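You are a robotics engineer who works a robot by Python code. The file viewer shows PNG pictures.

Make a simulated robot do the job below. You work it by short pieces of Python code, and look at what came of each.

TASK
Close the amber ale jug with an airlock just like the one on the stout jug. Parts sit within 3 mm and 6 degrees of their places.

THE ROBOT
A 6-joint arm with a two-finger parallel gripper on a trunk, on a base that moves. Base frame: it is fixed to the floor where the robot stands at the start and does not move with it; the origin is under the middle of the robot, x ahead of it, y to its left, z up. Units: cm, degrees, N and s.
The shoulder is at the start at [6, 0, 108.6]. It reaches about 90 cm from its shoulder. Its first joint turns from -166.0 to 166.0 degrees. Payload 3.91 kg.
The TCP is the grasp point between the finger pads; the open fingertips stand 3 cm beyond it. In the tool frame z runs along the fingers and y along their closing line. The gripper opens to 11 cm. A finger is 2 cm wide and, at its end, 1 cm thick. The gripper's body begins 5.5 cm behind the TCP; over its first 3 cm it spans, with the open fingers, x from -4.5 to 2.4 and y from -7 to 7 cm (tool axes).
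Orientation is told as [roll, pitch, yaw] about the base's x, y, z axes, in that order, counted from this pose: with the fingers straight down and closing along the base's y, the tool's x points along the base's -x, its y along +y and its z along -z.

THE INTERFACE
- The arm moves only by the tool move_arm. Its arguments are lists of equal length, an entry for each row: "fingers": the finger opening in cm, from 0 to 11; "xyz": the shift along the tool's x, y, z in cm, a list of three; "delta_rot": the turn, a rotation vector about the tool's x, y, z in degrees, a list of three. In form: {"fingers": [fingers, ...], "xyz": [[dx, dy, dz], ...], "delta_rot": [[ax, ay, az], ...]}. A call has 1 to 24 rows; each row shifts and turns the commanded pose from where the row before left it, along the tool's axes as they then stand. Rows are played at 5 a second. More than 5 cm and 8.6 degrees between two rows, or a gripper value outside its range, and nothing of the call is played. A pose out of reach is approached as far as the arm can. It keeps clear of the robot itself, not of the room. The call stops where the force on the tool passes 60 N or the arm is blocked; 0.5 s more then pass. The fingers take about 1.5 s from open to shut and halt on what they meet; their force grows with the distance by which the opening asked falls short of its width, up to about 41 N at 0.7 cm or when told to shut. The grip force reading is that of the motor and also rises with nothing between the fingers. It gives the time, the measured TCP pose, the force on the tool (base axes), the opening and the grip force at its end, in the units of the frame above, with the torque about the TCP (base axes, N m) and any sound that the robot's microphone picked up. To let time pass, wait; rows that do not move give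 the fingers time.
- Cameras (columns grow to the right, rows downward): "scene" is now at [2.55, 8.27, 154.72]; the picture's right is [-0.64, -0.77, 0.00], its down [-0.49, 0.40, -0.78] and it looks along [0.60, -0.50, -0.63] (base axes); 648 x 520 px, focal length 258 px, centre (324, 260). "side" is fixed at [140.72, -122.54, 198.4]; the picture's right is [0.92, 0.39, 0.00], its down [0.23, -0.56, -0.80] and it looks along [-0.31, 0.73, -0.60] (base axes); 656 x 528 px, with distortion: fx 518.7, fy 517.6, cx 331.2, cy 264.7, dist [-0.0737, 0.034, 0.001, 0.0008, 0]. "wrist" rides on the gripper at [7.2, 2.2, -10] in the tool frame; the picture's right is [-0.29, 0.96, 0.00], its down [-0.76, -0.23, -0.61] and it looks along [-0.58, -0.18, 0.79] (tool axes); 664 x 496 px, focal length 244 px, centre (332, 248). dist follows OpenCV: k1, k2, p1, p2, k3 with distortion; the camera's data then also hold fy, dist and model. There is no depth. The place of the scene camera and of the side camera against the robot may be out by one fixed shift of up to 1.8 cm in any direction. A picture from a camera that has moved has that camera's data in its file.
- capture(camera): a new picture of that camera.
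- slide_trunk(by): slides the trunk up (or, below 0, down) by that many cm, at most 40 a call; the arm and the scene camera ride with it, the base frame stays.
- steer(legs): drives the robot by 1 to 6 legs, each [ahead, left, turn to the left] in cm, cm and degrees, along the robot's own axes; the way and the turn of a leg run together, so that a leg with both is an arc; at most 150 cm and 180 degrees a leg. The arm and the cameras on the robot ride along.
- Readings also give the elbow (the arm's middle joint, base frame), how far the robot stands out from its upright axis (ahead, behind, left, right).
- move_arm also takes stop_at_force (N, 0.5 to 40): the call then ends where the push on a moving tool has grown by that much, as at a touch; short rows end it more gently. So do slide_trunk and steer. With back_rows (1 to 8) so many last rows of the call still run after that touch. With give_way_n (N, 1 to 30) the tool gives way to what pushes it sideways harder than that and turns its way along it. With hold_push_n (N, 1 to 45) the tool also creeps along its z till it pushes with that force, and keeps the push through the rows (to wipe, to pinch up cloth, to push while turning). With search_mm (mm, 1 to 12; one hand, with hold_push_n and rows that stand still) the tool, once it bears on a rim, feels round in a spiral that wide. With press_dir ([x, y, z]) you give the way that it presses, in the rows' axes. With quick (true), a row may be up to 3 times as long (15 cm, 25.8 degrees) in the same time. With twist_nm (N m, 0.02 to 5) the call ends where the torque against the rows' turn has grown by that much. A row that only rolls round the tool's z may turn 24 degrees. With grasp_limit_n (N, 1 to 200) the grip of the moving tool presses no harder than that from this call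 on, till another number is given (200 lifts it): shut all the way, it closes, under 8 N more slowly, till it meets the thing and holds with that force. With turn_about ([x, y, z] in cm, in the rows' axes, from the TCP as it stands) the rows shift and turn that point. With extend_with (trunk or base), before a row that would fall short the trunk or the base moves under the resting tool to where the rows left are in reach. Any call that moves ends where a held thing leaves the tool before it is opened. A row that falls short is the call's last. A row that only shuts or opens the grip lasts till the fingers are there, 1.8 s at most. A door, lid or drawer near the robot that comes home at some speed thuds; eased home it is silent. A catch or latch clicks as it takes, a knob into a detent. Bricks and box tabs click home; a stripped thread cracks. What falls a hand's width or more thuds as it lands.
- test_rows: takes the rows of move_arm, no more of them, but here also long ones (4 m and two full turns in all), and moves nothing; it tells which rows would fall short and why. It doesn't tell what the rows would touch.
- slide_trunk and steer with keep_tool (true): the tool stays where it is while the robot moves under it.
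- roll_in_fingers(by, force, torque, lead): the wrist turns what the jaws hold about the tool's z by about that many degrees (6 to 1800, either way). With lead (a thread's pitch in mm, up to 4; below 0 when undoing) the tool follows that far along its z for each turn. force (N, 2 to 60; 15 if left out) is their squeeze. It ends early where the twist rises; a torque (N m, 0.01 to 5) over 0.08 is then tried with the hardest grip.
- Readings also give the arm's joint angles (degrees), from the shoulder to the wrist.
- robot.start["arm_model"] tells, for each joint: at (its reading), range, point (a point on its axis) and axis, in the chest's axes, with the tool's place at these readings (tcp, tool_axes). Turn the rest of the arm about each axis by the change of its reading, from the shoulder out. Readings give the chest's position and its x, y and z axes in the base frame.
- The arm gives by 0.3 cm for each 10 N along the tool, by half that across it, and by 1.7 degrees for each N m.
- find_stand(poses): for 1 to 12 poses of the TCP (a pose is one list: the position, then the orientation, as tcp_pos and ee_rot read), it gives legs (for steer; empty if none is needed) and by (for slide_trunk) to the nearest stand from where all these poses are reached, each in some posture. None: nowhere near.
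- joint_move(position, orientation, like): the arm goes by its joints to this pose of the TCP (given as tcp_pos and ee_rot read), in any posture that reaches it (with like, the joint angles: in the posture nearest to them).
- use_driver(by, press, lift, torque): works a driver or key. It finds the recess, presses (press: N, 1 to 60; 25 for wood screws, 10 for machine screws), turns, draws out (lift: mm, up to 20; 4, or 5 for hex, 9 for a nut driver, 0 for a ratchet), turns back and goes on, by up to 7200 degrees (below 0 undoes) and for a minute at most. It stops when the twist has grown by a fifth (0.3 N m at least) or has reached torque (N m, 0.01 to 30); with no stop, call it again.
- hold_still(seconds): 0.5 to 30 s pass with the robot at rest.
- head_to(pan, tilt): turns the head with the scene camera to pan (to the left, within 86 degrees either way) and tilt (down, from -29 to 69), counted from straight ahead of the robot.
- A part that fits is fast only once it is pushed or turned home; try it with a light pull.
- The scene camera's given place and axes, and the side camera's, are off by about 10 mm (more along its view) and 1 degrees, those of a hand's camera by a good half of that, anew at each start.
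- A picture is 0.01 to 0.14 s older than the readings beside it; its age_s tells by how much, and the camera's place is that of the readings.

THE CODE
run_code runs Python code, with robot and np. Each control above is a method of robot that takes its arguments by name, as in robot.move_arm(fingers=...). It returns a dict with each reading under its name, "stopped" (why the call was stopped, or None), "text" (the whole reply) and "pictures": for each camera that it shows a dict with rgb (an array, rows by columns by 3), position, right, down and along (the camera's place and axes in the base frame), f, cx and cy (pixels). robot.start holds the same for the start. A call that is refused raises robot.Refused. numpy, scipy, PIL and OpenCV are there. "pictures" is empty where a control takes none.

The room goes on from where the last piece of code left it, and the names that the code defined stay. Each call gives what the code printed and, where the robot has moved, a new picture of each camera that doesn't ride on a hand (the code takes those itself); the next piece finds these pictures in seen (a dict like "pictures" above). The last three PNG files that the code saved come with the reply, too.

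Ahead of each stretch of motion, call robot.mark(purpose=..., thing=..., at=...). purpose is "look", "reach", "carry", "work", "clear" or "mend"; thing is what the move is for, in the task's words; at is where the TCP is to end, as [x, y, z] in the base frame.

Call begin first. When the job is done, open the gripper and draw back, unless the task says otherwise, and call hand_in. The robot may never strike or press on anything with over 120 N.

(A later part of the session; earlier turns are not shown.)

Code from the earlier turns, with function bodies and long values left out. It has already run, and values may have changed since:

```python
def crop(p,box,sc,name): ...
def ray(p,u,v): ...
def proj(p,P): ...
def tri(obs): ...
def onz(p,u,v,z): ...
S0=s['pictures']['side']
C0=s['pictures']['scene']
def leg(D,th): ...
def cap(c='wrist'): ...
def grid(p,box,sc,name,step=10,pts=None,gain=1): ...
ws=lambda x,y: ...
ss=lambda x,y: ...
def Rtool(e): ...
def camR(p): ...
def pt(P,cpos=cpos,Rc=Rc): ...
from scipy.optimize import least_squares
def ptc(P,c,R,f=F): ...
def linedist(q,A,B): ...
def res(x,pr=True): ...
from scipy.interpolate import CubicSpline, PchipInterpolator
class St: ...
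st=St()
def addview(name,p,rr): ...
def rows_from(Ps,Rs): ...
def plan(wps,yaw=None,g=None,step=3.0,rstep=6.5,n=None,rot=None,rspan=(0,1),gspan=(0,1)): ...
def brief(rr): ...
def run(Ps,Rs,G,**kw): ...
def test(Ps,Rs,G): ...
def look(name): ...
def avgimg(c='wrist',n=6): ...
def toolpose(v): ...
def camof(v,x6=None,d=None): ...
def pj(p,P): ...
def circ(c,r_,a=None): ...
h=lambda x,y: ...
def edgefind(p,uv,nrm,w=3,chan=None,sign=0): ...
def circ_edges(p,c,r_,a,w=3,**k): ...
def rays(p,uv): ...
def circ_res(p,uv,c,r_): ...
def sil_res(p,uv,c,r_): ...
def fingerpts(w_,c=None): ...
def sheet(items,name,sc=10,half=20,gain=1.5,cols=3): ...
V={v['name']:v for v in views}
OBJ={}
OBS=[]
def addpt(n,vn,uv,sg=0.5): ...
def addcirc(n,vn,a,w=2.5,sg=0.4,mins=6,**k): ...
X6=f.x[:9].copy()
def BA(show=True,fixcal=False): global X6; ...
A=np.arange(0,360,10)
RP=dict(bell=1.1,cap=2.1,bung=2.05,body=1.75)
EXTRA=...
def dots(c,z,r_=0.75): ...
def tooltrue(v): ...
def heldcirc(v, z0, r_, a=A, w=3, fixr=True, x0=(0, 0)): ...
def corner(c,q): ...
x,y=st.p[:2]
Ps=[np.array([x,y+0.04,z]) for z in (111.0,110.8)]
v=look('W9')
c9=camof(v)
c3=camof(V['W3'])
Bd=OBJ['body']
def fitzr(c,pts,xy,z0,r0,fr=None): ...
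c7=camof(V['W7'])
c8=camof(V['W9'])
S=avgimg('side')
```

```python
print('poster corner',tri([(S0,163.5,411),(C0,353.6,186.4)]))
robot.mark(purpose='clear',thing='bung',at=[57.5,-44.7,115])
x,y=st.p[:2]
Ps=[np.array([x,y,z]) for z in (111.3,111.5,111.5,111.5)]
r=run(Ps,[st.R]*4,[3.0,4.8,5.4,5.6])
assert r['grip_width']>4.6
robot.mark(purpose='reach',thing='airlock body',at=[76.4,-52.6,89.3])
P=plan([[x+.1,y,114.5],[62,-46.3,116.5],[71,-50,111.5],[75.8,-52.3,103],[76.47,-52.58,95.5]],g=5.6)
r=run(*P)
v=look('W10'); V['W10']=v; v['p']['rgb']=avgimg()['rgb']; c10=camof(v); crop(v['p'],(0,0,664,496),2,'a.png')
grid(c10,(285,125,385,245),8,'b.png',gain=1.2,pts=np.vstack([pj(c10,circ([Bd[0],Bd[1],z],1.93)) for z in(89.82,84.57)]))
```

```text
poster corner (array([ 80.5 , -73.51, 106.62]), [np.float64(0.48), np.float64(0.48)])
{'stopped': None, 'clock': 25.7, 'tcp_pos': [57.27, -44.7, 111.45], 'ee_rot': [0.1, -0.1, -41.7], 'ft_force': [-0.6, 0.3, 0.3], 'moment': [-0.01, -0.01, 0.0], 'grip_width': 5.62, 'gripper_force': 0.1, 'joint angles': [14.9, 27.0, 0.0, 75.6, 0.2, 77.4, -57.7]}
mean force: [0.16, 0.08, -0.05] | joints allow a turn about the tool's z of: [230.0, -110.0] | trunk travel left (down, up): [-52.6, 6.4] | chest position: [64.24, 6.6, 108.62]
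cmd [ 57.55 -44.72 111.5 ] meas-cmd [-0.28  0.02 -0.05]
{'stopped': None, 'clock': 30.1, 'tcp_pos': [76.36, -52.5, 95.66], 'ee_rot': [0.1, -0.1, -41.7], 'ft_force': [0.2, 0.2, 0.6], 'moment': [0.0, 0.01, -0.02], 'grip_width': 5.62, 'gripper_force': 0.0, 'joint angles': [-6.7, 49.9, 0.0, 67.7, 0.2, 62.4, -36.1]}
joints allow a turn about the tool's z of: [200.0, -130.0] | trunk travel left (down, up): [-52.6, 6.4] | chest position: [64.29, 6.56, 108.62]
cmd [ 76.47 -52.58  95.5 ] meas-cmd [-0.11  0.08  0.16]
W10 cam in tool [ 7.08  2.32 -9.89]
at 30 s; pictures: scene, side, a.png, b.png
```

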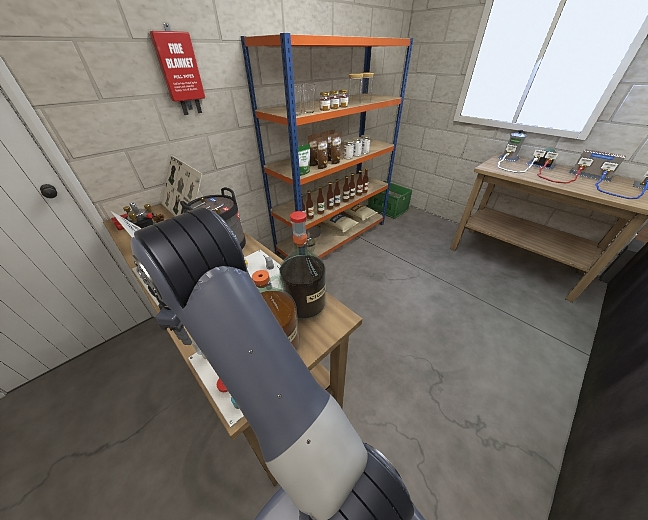

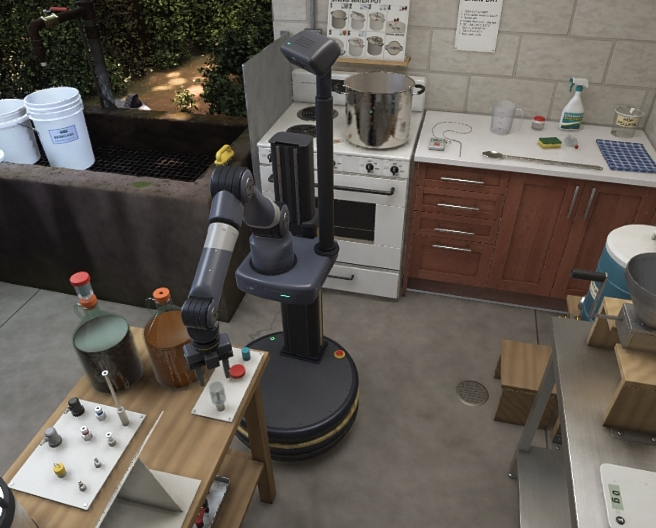

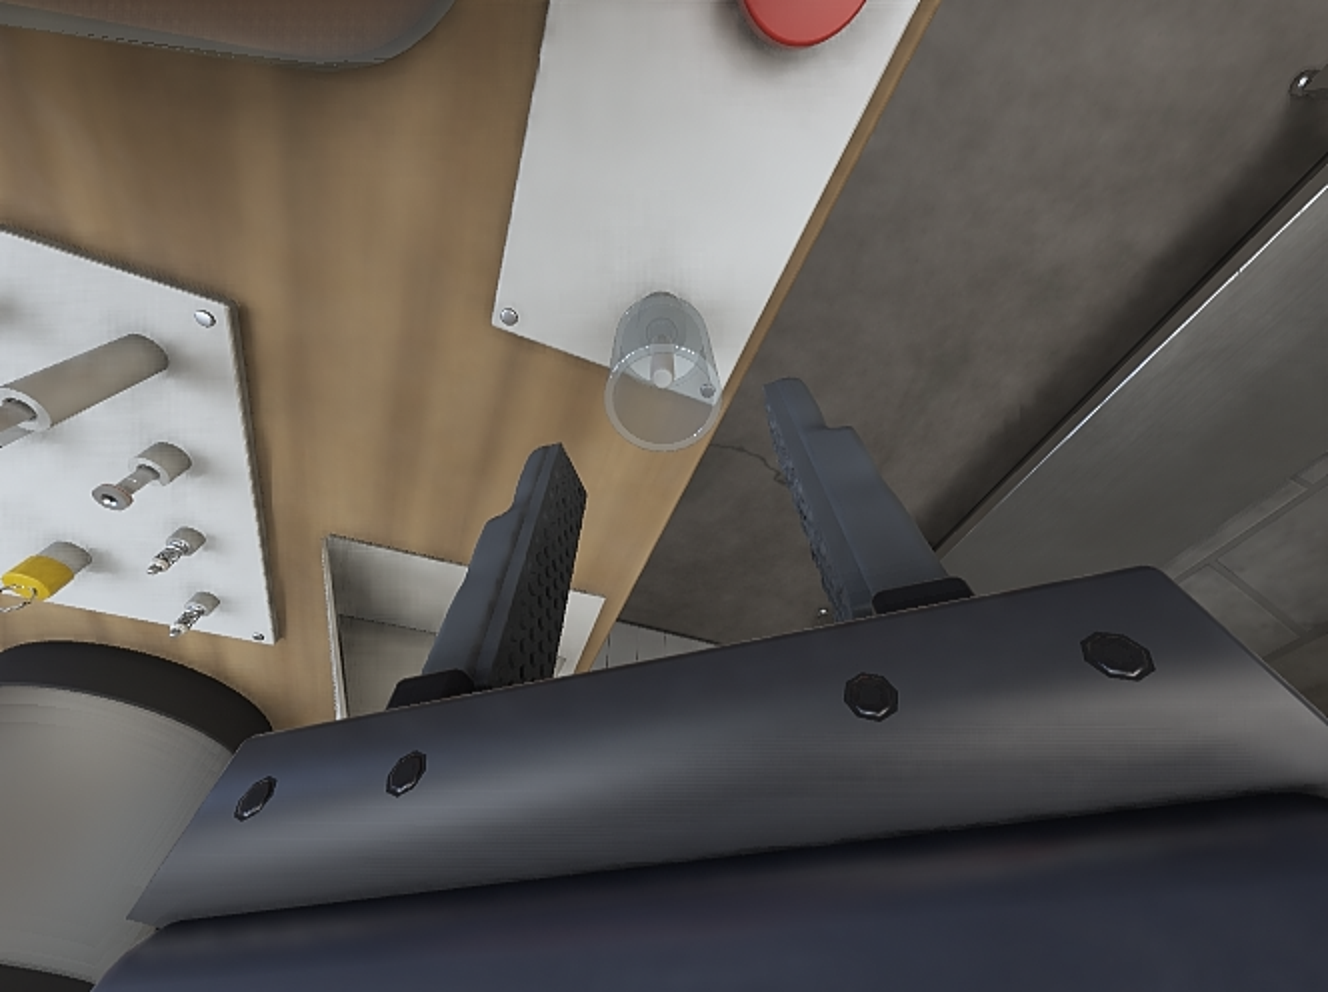

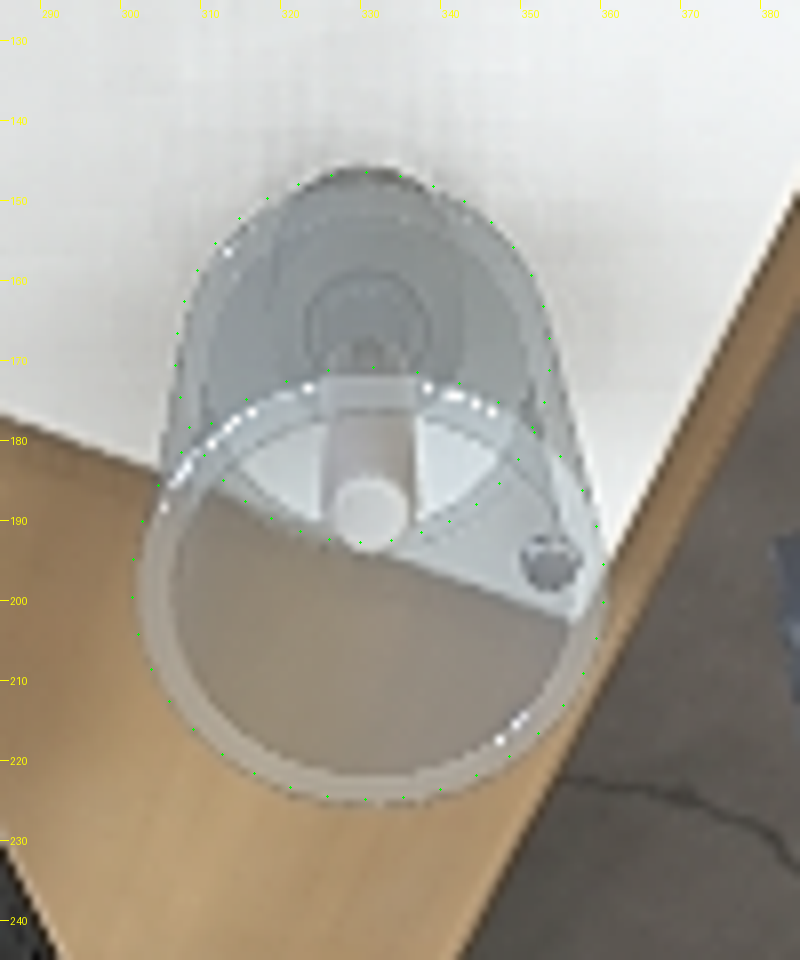

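```python
OBJ['body'][3]=1.65; RP['body']=1.65
addpt('sC','W10',(353.9,195.4),.4); addpt('bC','W10',(356.7,202.6),.6); addpt('bD','W10',(246.3,162.4),.7)
for k in range(2):
    u10=addcirc('body','W10',A,w=1.4,mins=1.5); u3=addcirc('body','W3',np.arange(40,230,10),w=1.4,mins=1.5); BA(False)
Bd=OBJ['body']; tp,Rp=tooltrue(V['W10']); print(Bd,OBJ['bA'],X6.round(2),tp,Rp.T@(Bd[:3]-tp),len(u10))
tgt=st.p+np.r_[Bd[:2]-tp[:2],0]; tgt[2]=89.2
P=plan([tgt],n=7,g=5.2)
r=run(*P)
v=look('W11'); V['W11']=v; v['p']['rgb']=avgimg()['rgb']; c11=camof(v)
print(heldcirc(v,-0.45,1.65,w=2)[:2])
grid(c11,(270,160,400,310),7,'b.png',gain=1.2,pts=np.vstack([pj(c11,circ([Bd[0],Bd[1],z],r_)) for z,r_ in((Bd[2],1.65),(Bd[2]-5.25,1.92))]))
```

```text
[ 76.41620707 -52.68655877  89.74996583   1.65309208] [ 65.39734943 -31.77566463  80.66688195] [-0.25 -0.32  1.17 -0.16  0.36  0.65 -0.05 -0.06  0.04] [ 76.3959489  -52.49681932  95.61584644] [-0.12893329 -0.13814645  5.86594055] 36
{'stopped': None, 'clock': 32.2, 'tcp_pos': [76.33, -52.68, 89.34], 'ee_rot': [0.2, 0.2, -41.8], 'ft_force': [-0.2, 0.7, 0.2], 'moment': [-0.02, -0.01, 0.01], 'grip_width': 5.23, 'gripper_force': 0.2, 'joint angles': [-6.7, 56.3, 0.0, 68.1, 0.1, 56.0, -36.2]}
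joints allow a turn about the tool's z of: [200.0, -130.0] | trunk travel left (down, up): [-52.6, 6.4] | chest position: [64.29, 6.55, 108.62]
cmd [ 76.49 -52.77  89.2 ] meas-cmd [-0.16  0.09  0.14]
W11 cam in tool [ 7.08  2.14 -9.96]
(array([ 0.08850806,  0.06549185, -0.48208296]), 0.14425971943063182)
at 32 s; pictures: scene, side, b.png
```

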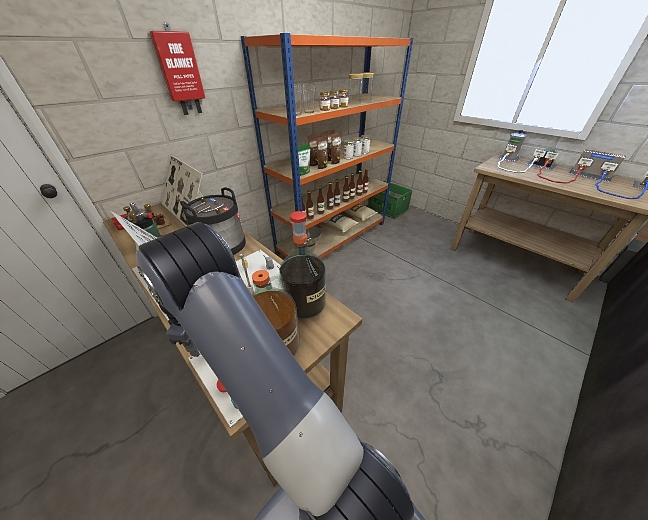

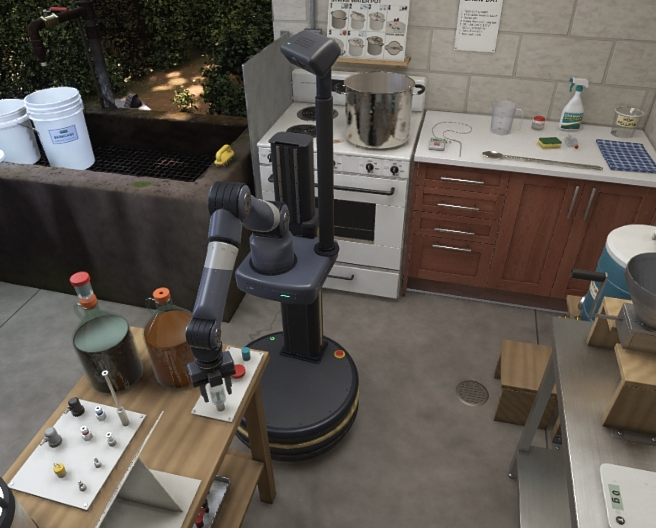

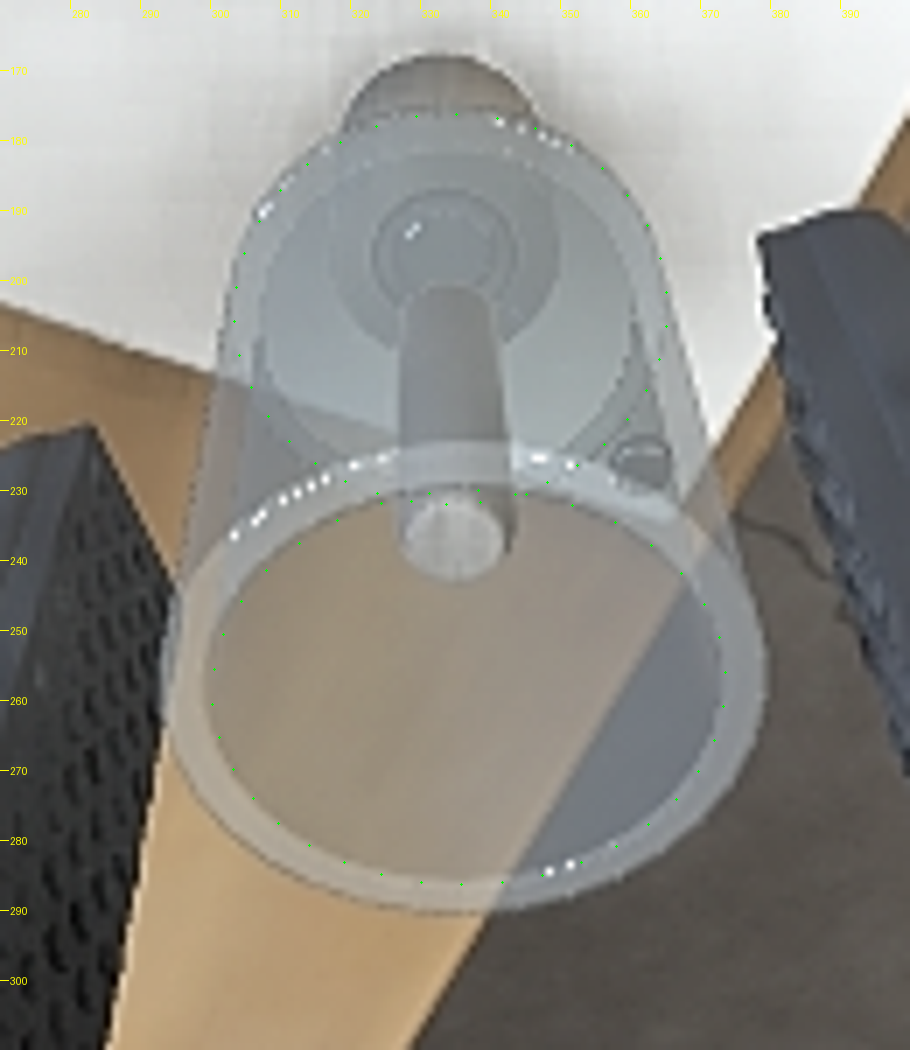

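```python
p1=st.p+st.R@np.array([0.06,0.06,0])
r=run([p1,p1],[st.R]*2,[4.7,0.0],grasp_limit_n=32)
assert 3.4<r['grip_width']<4.0 and r['gripper_force']>20
v=look('W12'); V['W12']=v; print(heldcirc(v,-0.45,1.65,w=2)[:2])
robot.mark(purpose='carry',thing='airlock body into the bung',at=[57.4,-44.7,116])
x,y=st.p[:2]
Ps=[np.array([x,y,z]) for z in (89.5,90.1,90.9,91.9,93.1)]
st0=st.p.copy(); st.p=Ps[-1].copy()
P=plan([[x,y,97],[74.5,-51.8,108],[68,-49.2,118.5],[60.5,-46,122],[57.55,-44.72,121]],n=19,step=3)
st.p=st0
Ps=Ps+list(P[0]); d=np.linalg.norm(np.diff(Ps,axis=0),axis=1); print(d.round(1))
# even out the pace across the join
W=np.vstack([st.p,Ps]); dd=np.r_[0,np.cumsum(np.linalg.norm(np.diff(W,axis=0),axis=1))]; t=np.arange(1,25)/24; u=0.15*t+0.85*(3*t*t-2*t**3)
Ps=PchipInterpolator(dd/dd[-1],W)(u); print(Ps[:7].round(2))
test(Ps,[st.R]*24,[0.]*24)
r=run(Ps,[st.R]*24,[0.]*24)
v=look('W13'); V['W13']=v; v['p']['rgb']=avgimg()['rgb']; c13=camof(v)
print(heldcirc(v,-0.45,1.65,w=2)[:2])
crop(v['p'],(0,0,664,496),2,'a.png'); grid(c13,(280,125,390,300),6,'b.png',gain=1.2)
```

```text
{'stopped': None, 'clock': 33.6, 'tcp_pos': [76.44, -52.6, 89.44], 'ee_rot': [-0.1, 0.1, -41.8], 'ft_force': [-0.7, 0.1, 0.1], 'moment': [0.01, 0.01, 0.02], 'grip_width': 3.75, 'gripper_force': 32.3, 'joint angles': [-6.9, 55.9, 0.0, 68.7, -0.2, 55.3, -35.8]}
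joints allow a turn about the tool's z of: [200.0, -130.0] | trunk travel left (down, up): [-52.6, 6.4] | chest position: [64.29, 6.55, 108.62]
cmd [ 76.49 -52.69  89.2 ] meas-cmd [-0.05  0.09  0.24]
W12 cam in tool [ 7.15  2.22 -9.96]
(array([-0.07649441, -0.00634657, -0.44874595]), 0.49624909100475)
[0.6 0.8 1.  1.2 0.9 1.3 1.6 2.  2.3 2.5 2.6 2.6 2.9 3.  2.9 2.7 2.4 2.6
 2.4 1.9 1.6 1.3 0.9]
[[ 76.49 -52.69  89.67]
 [ 76.49 -52.69  90.49]
 [ 76.49 -52.69  91.64]
 [ 76.49 -52.69  93.09]
 [ 76.49 -52.69  94.8 ]
 [ 76.49 -52.69  96.73]
 [ 76.41 -52.65  98.86]]
every row is in reach
{'stopped': None, 'clock': 39.3, 'tcp_pos': [57.39, -44.64, 121.13], 'ee_rot': [-0.1, 0.1, -41.8], 'ft_force': [0.2, 0.4, -0.9], 'moment': [0.0, 0.03, 0.01], 'grip_width': 3.75, 'gripper_force': 32.7, 'joint angles': [14.6, 24.2, 0.0, 63.1, -0.1, 92.6, -57.4]}
joints allow a turn about the tool's z of: [230.0, -110.0] | trunk travel left (down, up): [-52.6, 6.4] | chest position: [64.25, 6.59, 108.62]
cmd [ 57.55 -44.72 121.  ] meas-cmd [-0.16  0.08  0.13]
W13 cam in tool [  7.04   2.13 -10.02]
(array([-0.08935808, -0.00212301, -0.43258725]), 0.6018200609425522)
at 39 s; pictures: scene, side, a.png, b.png
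```

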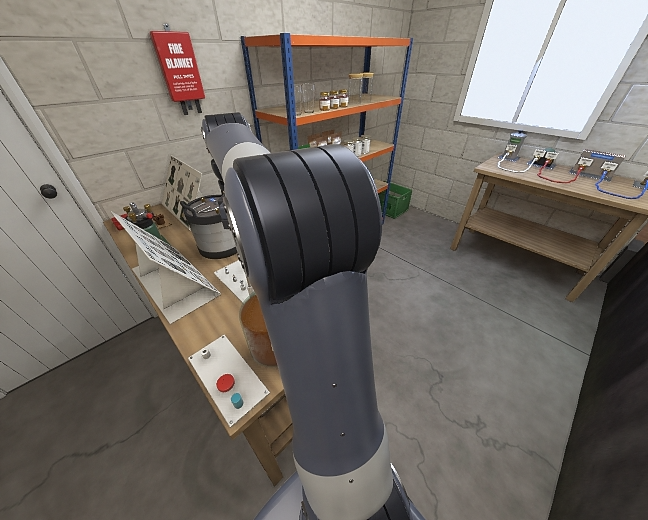

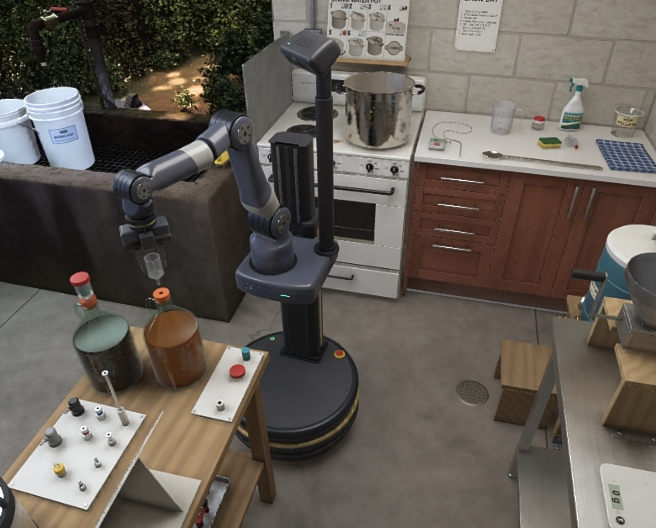

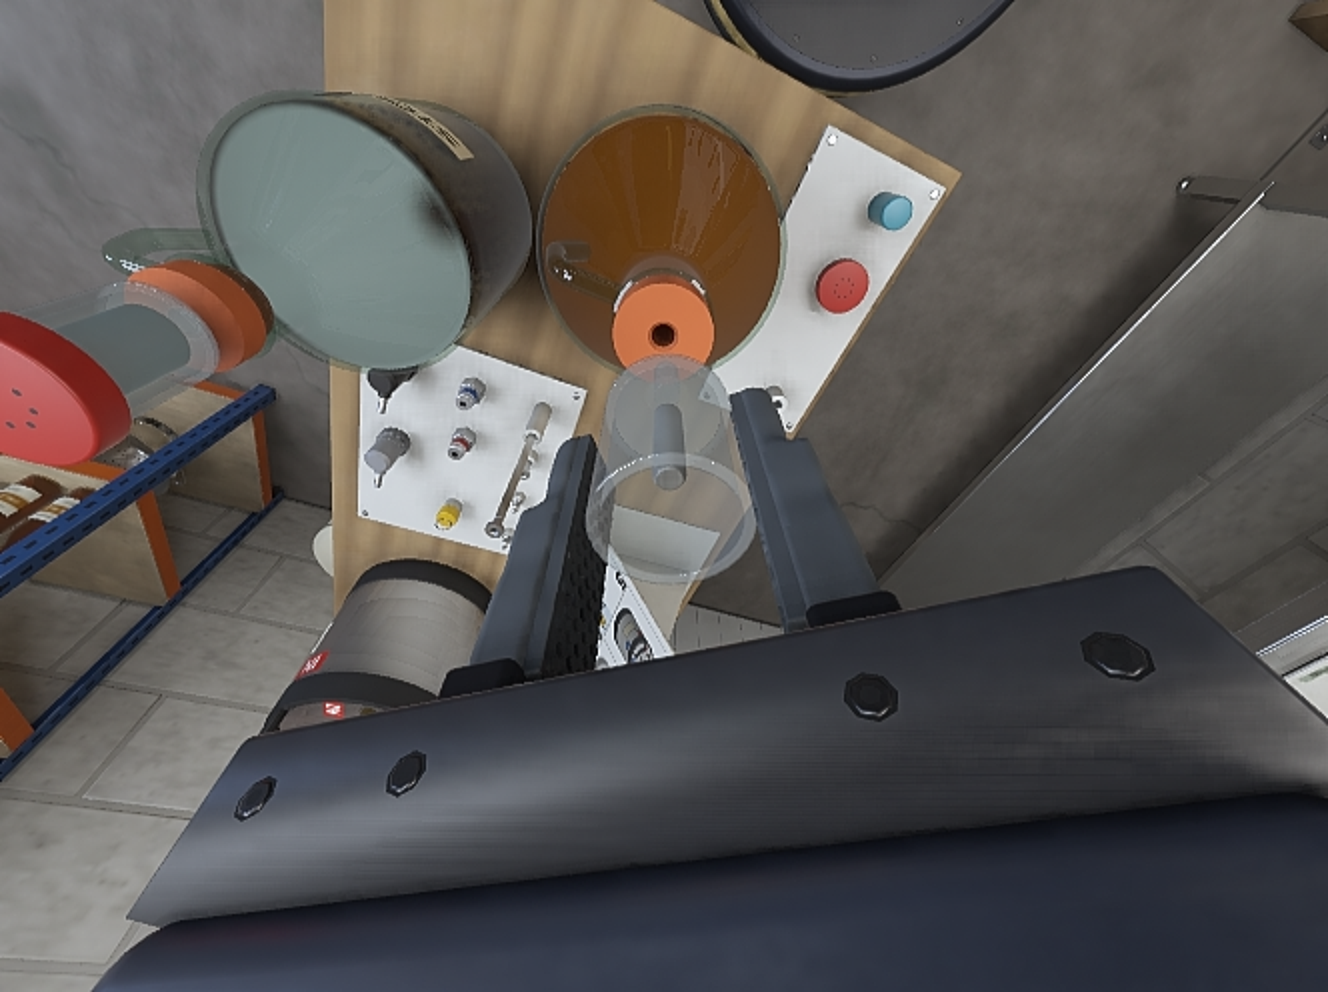

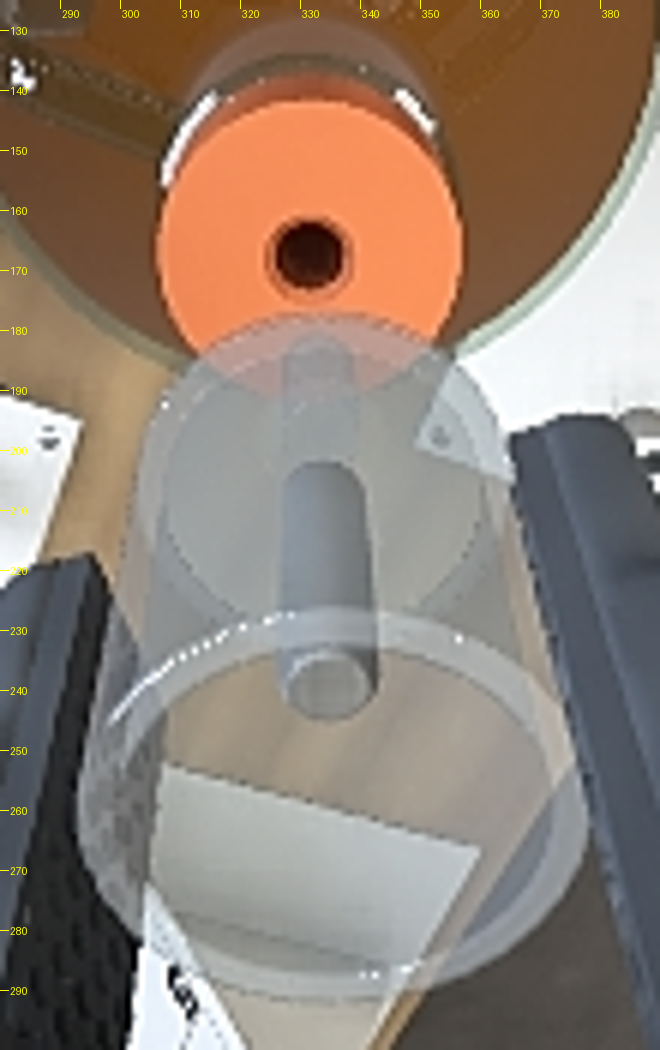

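```python
v=V['W13']
cb,e,pT=heldcirc(v,11.3,2.09,a=np.r_[np.arange(-100,130,6)],w=2.5); print('bung in tool',cb,e)
uv,sg=circ_edges(pT,cb,2.09,np.arange(-100,130,6),2); g=least_squares(lambda x:circ_res(pT,uv,[x[0],x[1],121.13-109.81],x[2]),[0,0,2.09],loss='soft_l1',f_scale=.4); print('z fixed',g.x)
ct=heldcirc(v,-0.45,1.65,w=1.5)[0]; print('rim',ct)
uv2,sg=circ_edges(pT,[ct[0],ct[1],ct[2]+5.25],1.92,np.arange(-50,90,6),2); g2=least_squares(lambda x:circ_res(pT,uv2,[x[0],x[1],ct[2]+5.25],1.92),[0,0],loss='soft_l1',f_scale=.4); print('bottom',g2.x)
pW=dict(pT); pW['rgb']=V['W11']['p']['rgb']; ct1=heldcirc(V['W11'],-0.45,1.65,w=1.5)[0]
uv3,sg=circ_edges(pW,[ct1[0],ct1[1],ct1[2]+5.25],1.92,np.arange(-50,90,6),2); g3=least_squares(lambda x:circ_res(pW,uv3,[x[0],x[1],ct1[2]+5.25],1.92),[0,0],loss='soft_l1',f_scale=.4); print('before grip: rim',ct1,'bottom',g3.x)
print('stem tip z',least_squares(lambda z:circ_res(pT,np.array([(333,180.7)]),[-0.05,0,z[0]],0.45),[8.5]).x)
grid(pT,(295,135,370,220),11,'a.png',gain=1.2,pts=np.vstack([uv,uv2,pj(pT,circ([-0.05,0,8.5],0.45,np.arange(0,360,20)))]))
grid(c13,(0,105,150,240),8,'b.png',gain=1.25)
```

```text
bung in tool [ 1.34726012e-01 -1.38044753e-03  1.11442726e+01] 0.981935621503115
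z fixed [ 0.07225391 -0.01935648  2.10813662]
rim [-0.08906357 -0.00182366 -0.4331038 ]
bottom [-0.06657754  0.03898367]
before grip: rim [ 0.08810359  0.06539614 -0.48147698] bottom [0.08178272 0.05906858]
stem tip z [7.86931447]
at 39 s; pictures: a.png, b.png
```

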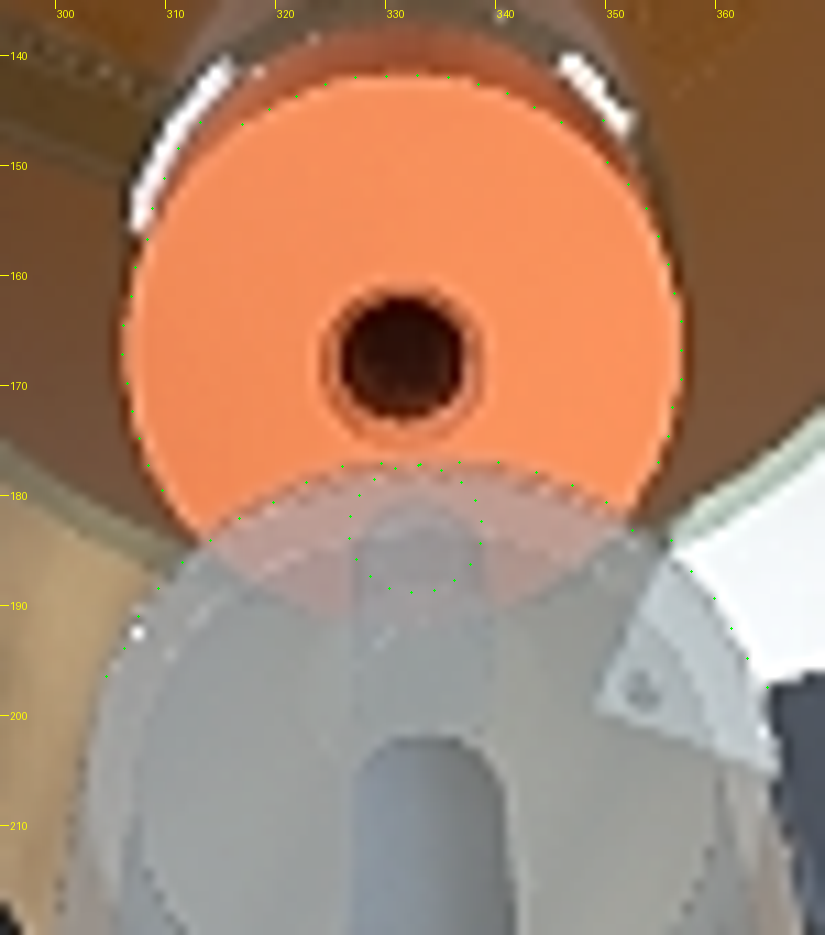

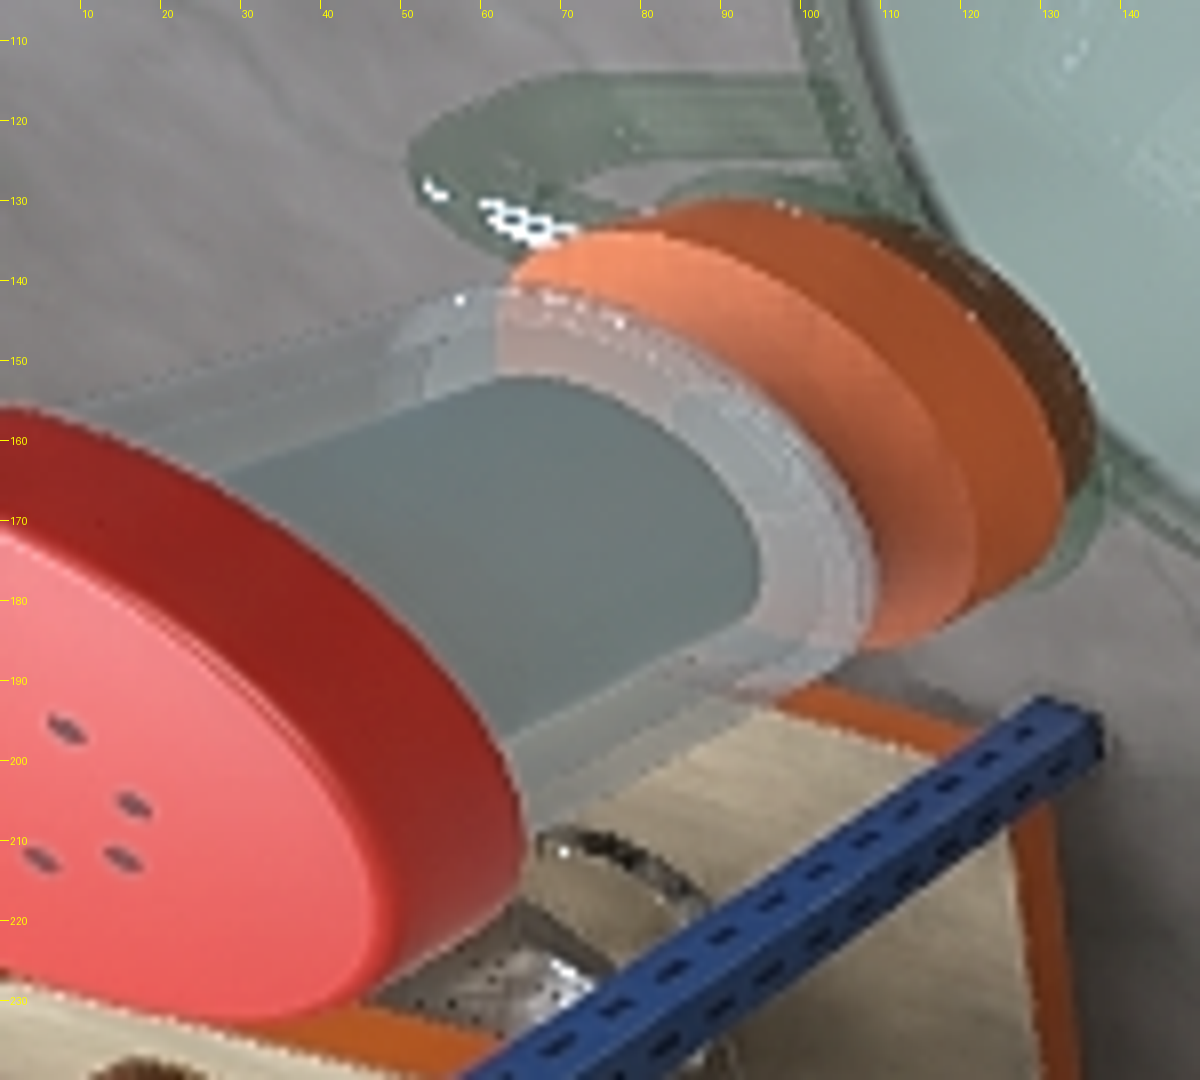

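```python
bt=np.array([(63.5,140),(80,133.7),(100,141),(115,155),(122,172),(119.5,182),(110,186)])
g=least_squares(lambda x:circ_res(c13,bt,x,2.09),[41,-54,109.8]); print('stout bung free z',g.x.round(2),g.fun.round(1))
g=least_squares(lambda x:circ_res(c13,bt,[x[0],x[1],109.81],2.09),[41,-54]); print('stout bung',g.x.round(2),g.fun.round(1)); SX=g.x
print('chamber bottom',fitzr(c13,[(65,140.7),(85,147),(100,160),(110,177),(105,188)],SX,111,1.92))
print('bell bottom',fitzr(c13,[(65,152),(80,156),(92,167),(95,177)],SX,111.5,1.2))
print('cap bottom',fitzr(c13,[(2,156),(25,164),(50,181),(63,200),(65.5,211)],SX,115,2.3))
print('cap top',fitzr(c13,[(0,170),(25,184),(45,205),(48,220),(40,231)],SX,116,2.3))
p1=st.p+st.R@np.array([0.11,-0.04,0]); x,y=p1[:2]
Ps=[np.array([x,y,z]) for z in (120.5,120,119.5,119,118.55,118.15,117.8,117.5,117.2,116.9,116.6,116.3,116.0,115.7,115.45,115.2)]
r=run(Ps,[st.R]*len(Ps),[0.]*len(Ps),stop_at_force=12)
v=look('W14'); V['W14']=v; c14=camof(v); grid(c14,(280,135,390,300),6,'a.png',gain=1.2); print(heldcirc(v,-0.45,1.65,w=2)[:2])
```

```text
stout bung free z [ 40.49 -54.07 109.93] [ 0.1 -0.1 -0.3  0.   0.5 -0.3 -0.1]
stout bung [ 40.42 -54.15] [-0.1 -0.1 -0.4  0.   0.4 -0.4 -0.3]
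chamber bottom (array([111.12,   1.95]), np.float64(0.9))
bell bottom (array([111.43,   1.2 ]), np.float64(0.3))
cap bottom (array([115.54,   2.21]), np.float64(0.6))
cap top (array([116.74,   2.22]), np.float64(1.1))
{'stopped': "stopped in row 16: the force on the tool changed by as much as was asked; the commanded pose now lies on the row's line, as far along as the tool got", 'clock': 43.2, 'tcp_pos': [57.26, -44.51, 116.1], 'ee_rot': [-0.2, 0.1, -41.8], 'ft_force': [-0.9, -0.5, 2.4], 'moment': [-0.03, -0.01, -0.02], 'grip_width': 3.75, 'gripper_force': 32.8, 'joint angles': [14.8, 25.1, 0.0, 70.6, -0.1, 84.1, -57.5]}
joints allow a turn about the tool's z of: [230.0, -110.0] | trunk travel left (down, up): [-52.7, 6.3] | chest position: [64.24, 6.61, 108.62] | heard: snap, pop | stopped in row 16: the force on the tool changed by as much as was asked; the commanded pose now lies on the row's line, as far along as the tool got
cmd [ 57.44 -44.68 115.2 ] meas-cmd [-0.18  0.17  0.9 ]
W14 cam in tool [ 6.9   2.2  -9.84]
(array([-0.08744909, -0.00120444, -0.4353232 ]), 0.4064004283928652)
at 43 s; pictures: scene, side, a.png
```

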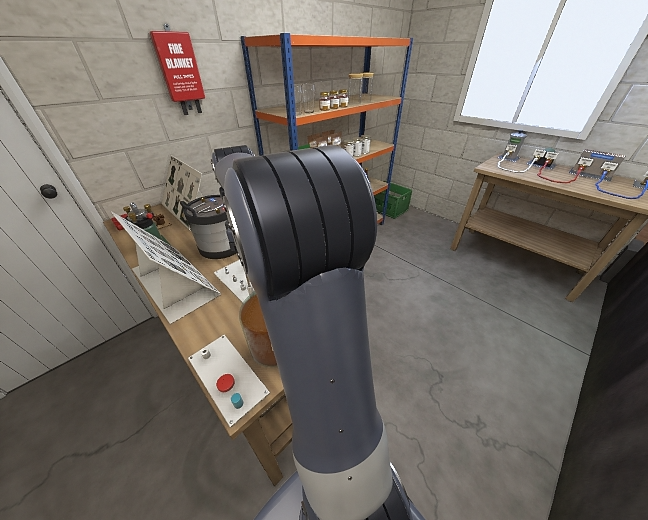

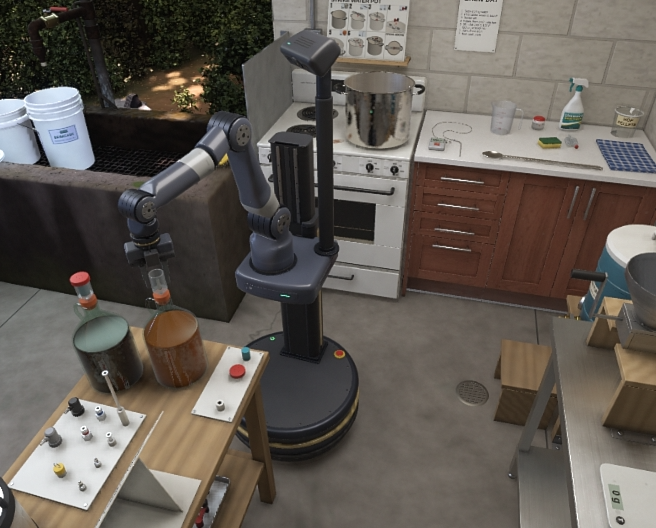

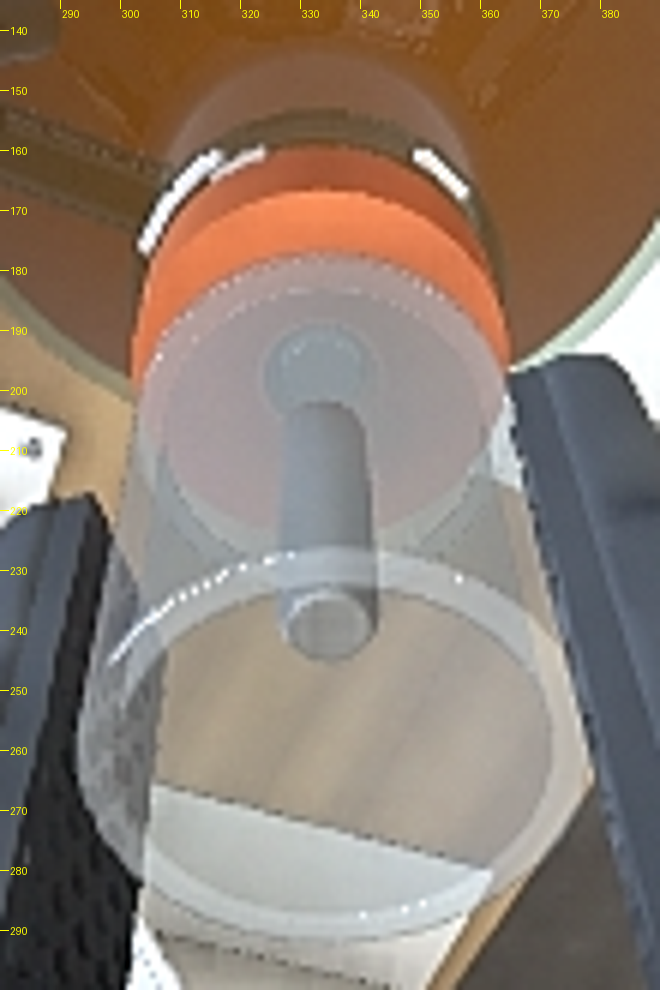

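```python
v=V['W14']; v['p']['rgb']=avgimg()['rgb']; c14=camof(v); print(r['text'])
for vn in('W13','W14'):
    c=camof(V[vn]); a=np.arange(30,215,5)
    uv,sg=circ_edges(c,[57.35,-44.68,109.81],2.09,a,2,chan=(1,0,-1),sign=-1)
    g=least_squares(lambda x:circ_res(c,uv,x,2.09),[57.35,-44.68,109.81],loss='soft_l1',f_scale=.4); print(vn,g.x.round(2),toolpose(V[vn])[0].round(2))
    uv,sg=circ_edges(c,OBJ['liq'],OBJ['liq'][3],np.arange(-10,215,6),2.5); g=least_squares(lambda x:circ_res(c,uv,[x[0],x[1],OBJ['liq'][2]],x[2]),[57.35,-44.68,7.4],loss='soft_l1',f_scale=.4); print('liq',g.x.round(2))
c7=camof(V['W7'])
sheet([(c7,(333,180),None),(c14,(333,180),pj(c14,circ([57.35,-44.68,109.81],2.09)))],'a.png',sc=7,half=42,cols=2,gain=1.2)
S2=avgimg('side'); grid(S2,(60,250,190,330),9,'c.png',gain=1.3)
```

```text
clock: 43.2
tcp_pos: [57.26, -44.51, 116.1]
ee_rot: [-0.2, 0.1, -41.8]
ft_force: [-0.9, -0.5, 2.4]
moment: [-0.03, -0.01, -0.02]
grip_width: 3.75
gripper_force: 32.8
joint angles: [14.8, 25.1, 0.0, 70.6, -0.1, 84.1, -57.5]
elbow: [62.67, -11.97, 142.87]
joints allow a turn about the tool's z of: [230.0, -110.0]
trunk travel left (down, up): [-52.7, 6.3]
robot x, y, heading: [64.1, 6.63, -84.6]
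stands out: [56.0, 29.6, 29.6, 29.6]
chest position: [64.24, 6.61, 108.62]
chest axes: [[0.0958, -0.9954, -0.0005], [0.9954, 0.0958, -0.0001], [0.0002, -0.0005, 1.0]]
head pan, tilt: [-39.8, 39.1]
heard: snap, pop
stopped in row 16: the force on the tool changed by as much as was asked; the commanded pose now lies on the row's line, as far along as the tool got
W13 [ 57.27 -44.62 109.97] [ 57.42 -44.73 121.14]
liq [ 57.31 -44.71   7.39]
W14 [ 57.38 -44.61 110.12] [ 57.38 -44.61 116.02]
liq [ 57.34 -44.74   7.47]
at 43 s; pictures: a.png, c.png
```

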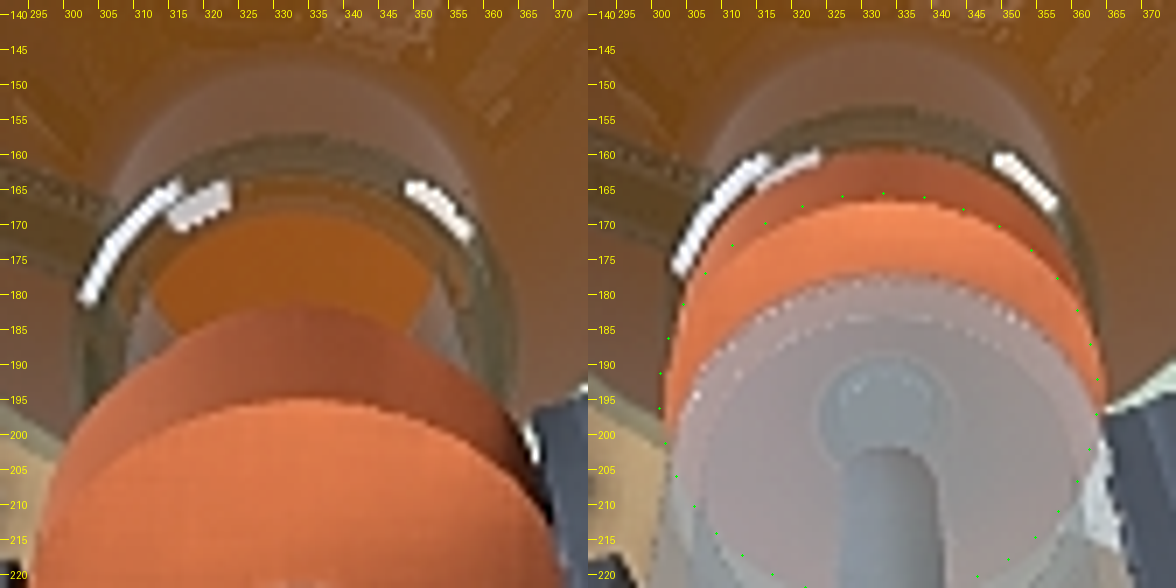

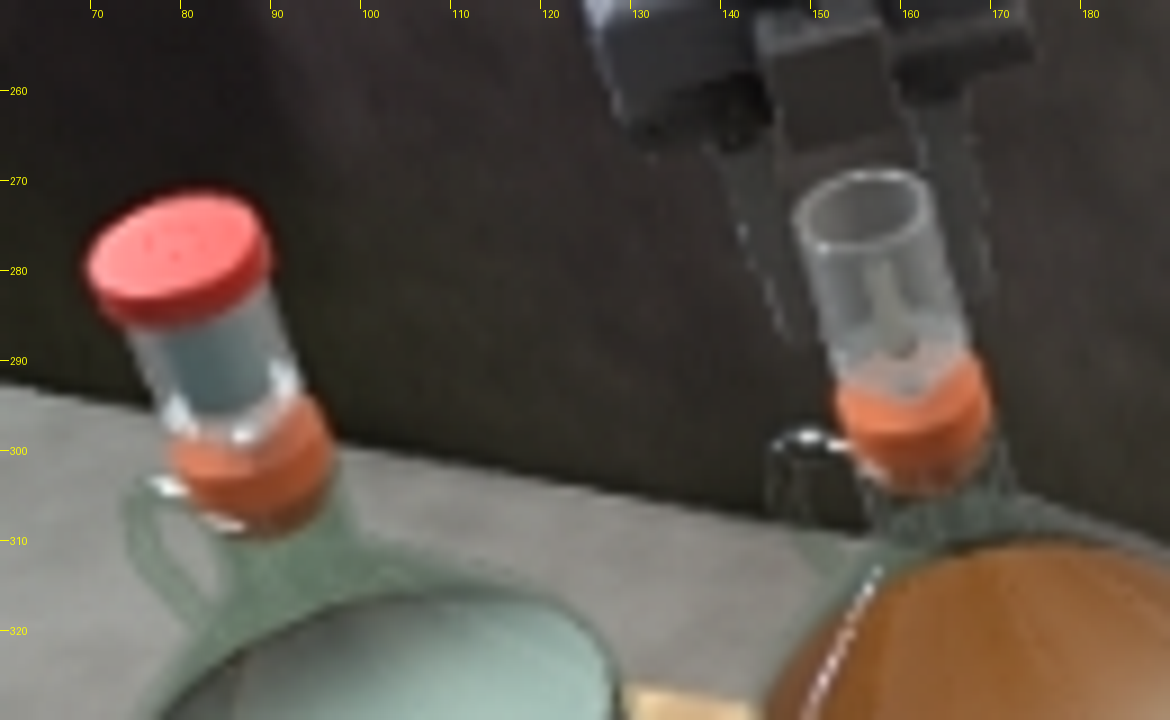

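```python
st.p=np.array([57.44,-44.68,115.82])
robot.mark(purpose='work',thing='press the airlock body home in the bung',at=[57.35,-44.65,115.9])
x,y=st.p[:2]
Ps=[np.array([x,y,z]) for z in (115.68,115.54,115.42,115.42)]
r=run(Ps,[st.R]*len(Ps),[0.]*len(Ps))
v=look('W15'); V['W15']=v; print(toolpose(v)[0],heldcirc(v,-0.45,1.65,w=2)[:2])
```

```text
{'stopped': None, 'clock': 44.0, 'tcp_pos': [57.24, -44.49, 116.1], 'ee_rot': [-0.1, -0.1, -41.6], 'ft_force': [0.3, -0.5, 10.1], 'moment': [0.05, -0.13, 0.0], 'grip_width': 3.75, 'gripper_force': 31.9, 'joint angles': [14.9, 25.1, 0.0, 70.7, 0.1, 84.0, -57.7]}
joints allow a turn about the tool's z of: [230.0, -110.0] | trunk travel left (down, up): [-52.7, 6.3] | chest position: [64.25, 6.65, 108.64]
cmd [ 57.44 -44.68 115.42] meas-cmd [-0.2   0.19  0.68]
W15 cam in tool [ 6.98  2.2  -9.87]
[ 57.31774646 -44.56584798 116.03189139] (array([-0.08543083, -0.00108248, -0.43952519]), 0.485586102553316)
at 44 s; pictures: scene, side
```

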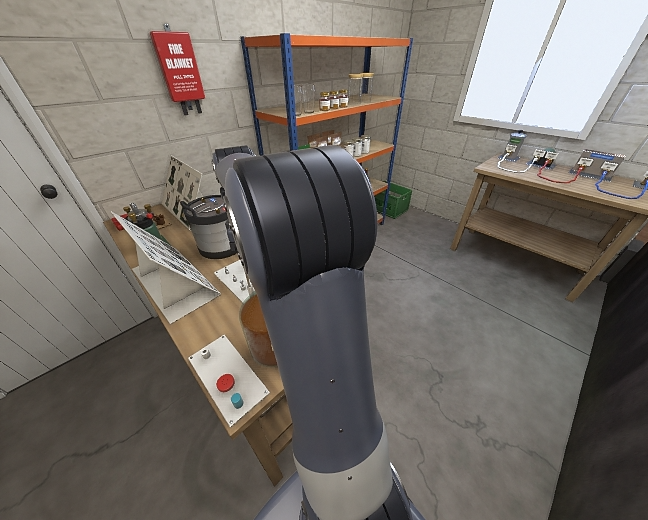

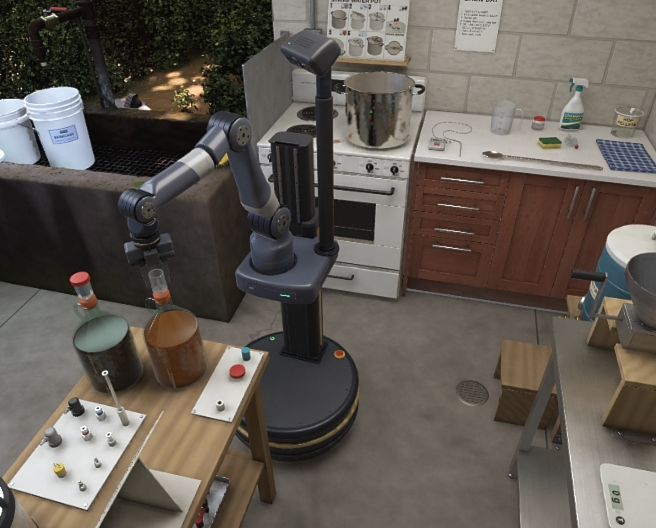

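```python
x,y=st.p[:2]
Ps=[np.array([x,y,z]) for z in (115.28,115.15,115.05,115.05)]
r=run(Ps,[st.R]*len(Ps),[0.]*len(Ps))
v=look('W16'); V['W16']=v; print(toolpose(v)[0],heldcirc(v,-0.45,1.65,w=2)[:2])
```

```text
{'stopped': None, 'clock': 44.9, 'tcp_pos': [57.24, -44.49, 116.1], 'ee_rot': [-0.1, -0.1, -41.6], 'ft_force': [-0.5, 0.9, 17.3], 'moment': [0.12, -0.12, 0.0], 'grip_width': 3.75, 'gripper_force': 32.3, 'joint angles': [14.8, 25.2, 0.0, 70.6, 0.0, 84.0, -57.6]}
joints allow a turn about the tool's z of: [230.0, -110.0] | trunk travel left (down, up): [-52.7, 6.3] | chest position: [64.29, 6.74, 108.71]
cmd [ 57.44 -44.68 115.05] meas-cmd [-0.2   0.19  1.05]
W16 cam in tool [ 6.97  2.2  -9.87]
[ 57.32132522 -44.56528388 116.03097001] (array([-0.07472421, -0.00175135, -0.4522264 ]), 0.5107717870757992)
at 45 s; pictures: scene, side
```

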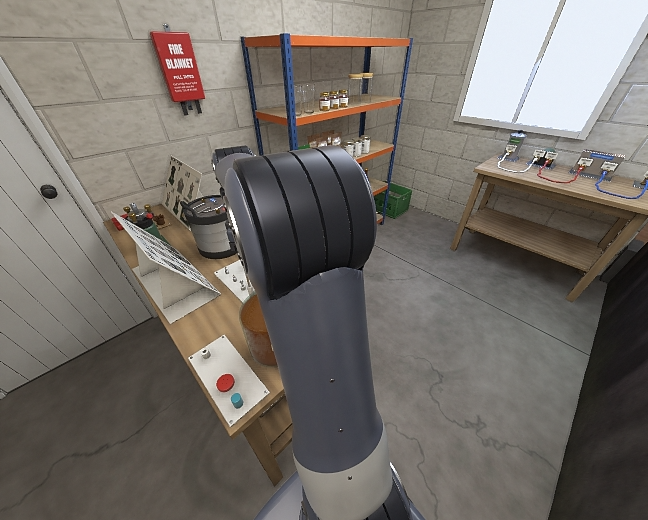

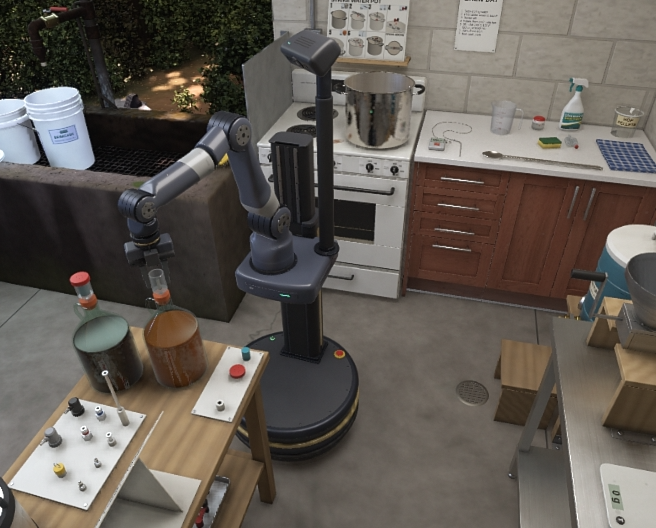

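```python
V['W16']['p']['rgb']=avgimg()['rgb']
robot.mark(purpose='work',thing='try the airlock body with a light pull',at=[57.35,-44.65,116.2])
x,y=st.p[:2]
Ps=[np.array([x,y,z]) for z in (115.4,115.75,116.0,116.12,116.2,116.2,116.2,116.2)]
r=run(Ps,[st.R]*len(Ps),[0.]*len(Ps))
v=look('W17'); V['W17']=v; v['p']['rgb']=avgimg()['rgb']; print(toolpose(v)[0],heldcirc(v,-0.45,1.65,w=2)[:2])
sheet([(V['W16']['p'],(333,180),None),(v['p'],(333,180),None)],'a.png',sc=7,half=42,cols=2,gain=1.2)
```

```text
{'stopped': None, 'clock': 46.6, 'tcp_pos': [57.36, -44.53, 116.24], 'ee_rot': [-0.1, 0.1, -41.7], 'ft_force': [0.2, 0.4, -0.8], 'moment': [0.0, -0.02, -0.01], 'grip_width': 3.75, 'gripper_force': 33.1, 'joint angles': [14.8, 25.0, 0.0, 70.2, -0.1, 84.7, -57.6]}
mean force: [-0.13, 0.14, -0.74] | joints allow a turn about the tool's z of: [230.0, -110.0] | trunk travel left (down, up): [-52.7, 6.3] | chest position: [64.21, 6.58, 108.56]
cmd [ 57.44 -44.68 116.2 ] meas-cmd [-0.08  0.15  0.04]
W17 cam in tool [  6.98   2.06 -10.1 ]
[ 57.39659224 -44.66126858 116.29457928] (array([-0.08965193, -0.00365177, -0.43051046]), 0.41512781900187556)
at 47 s; pictures: scene, side, a.png
```

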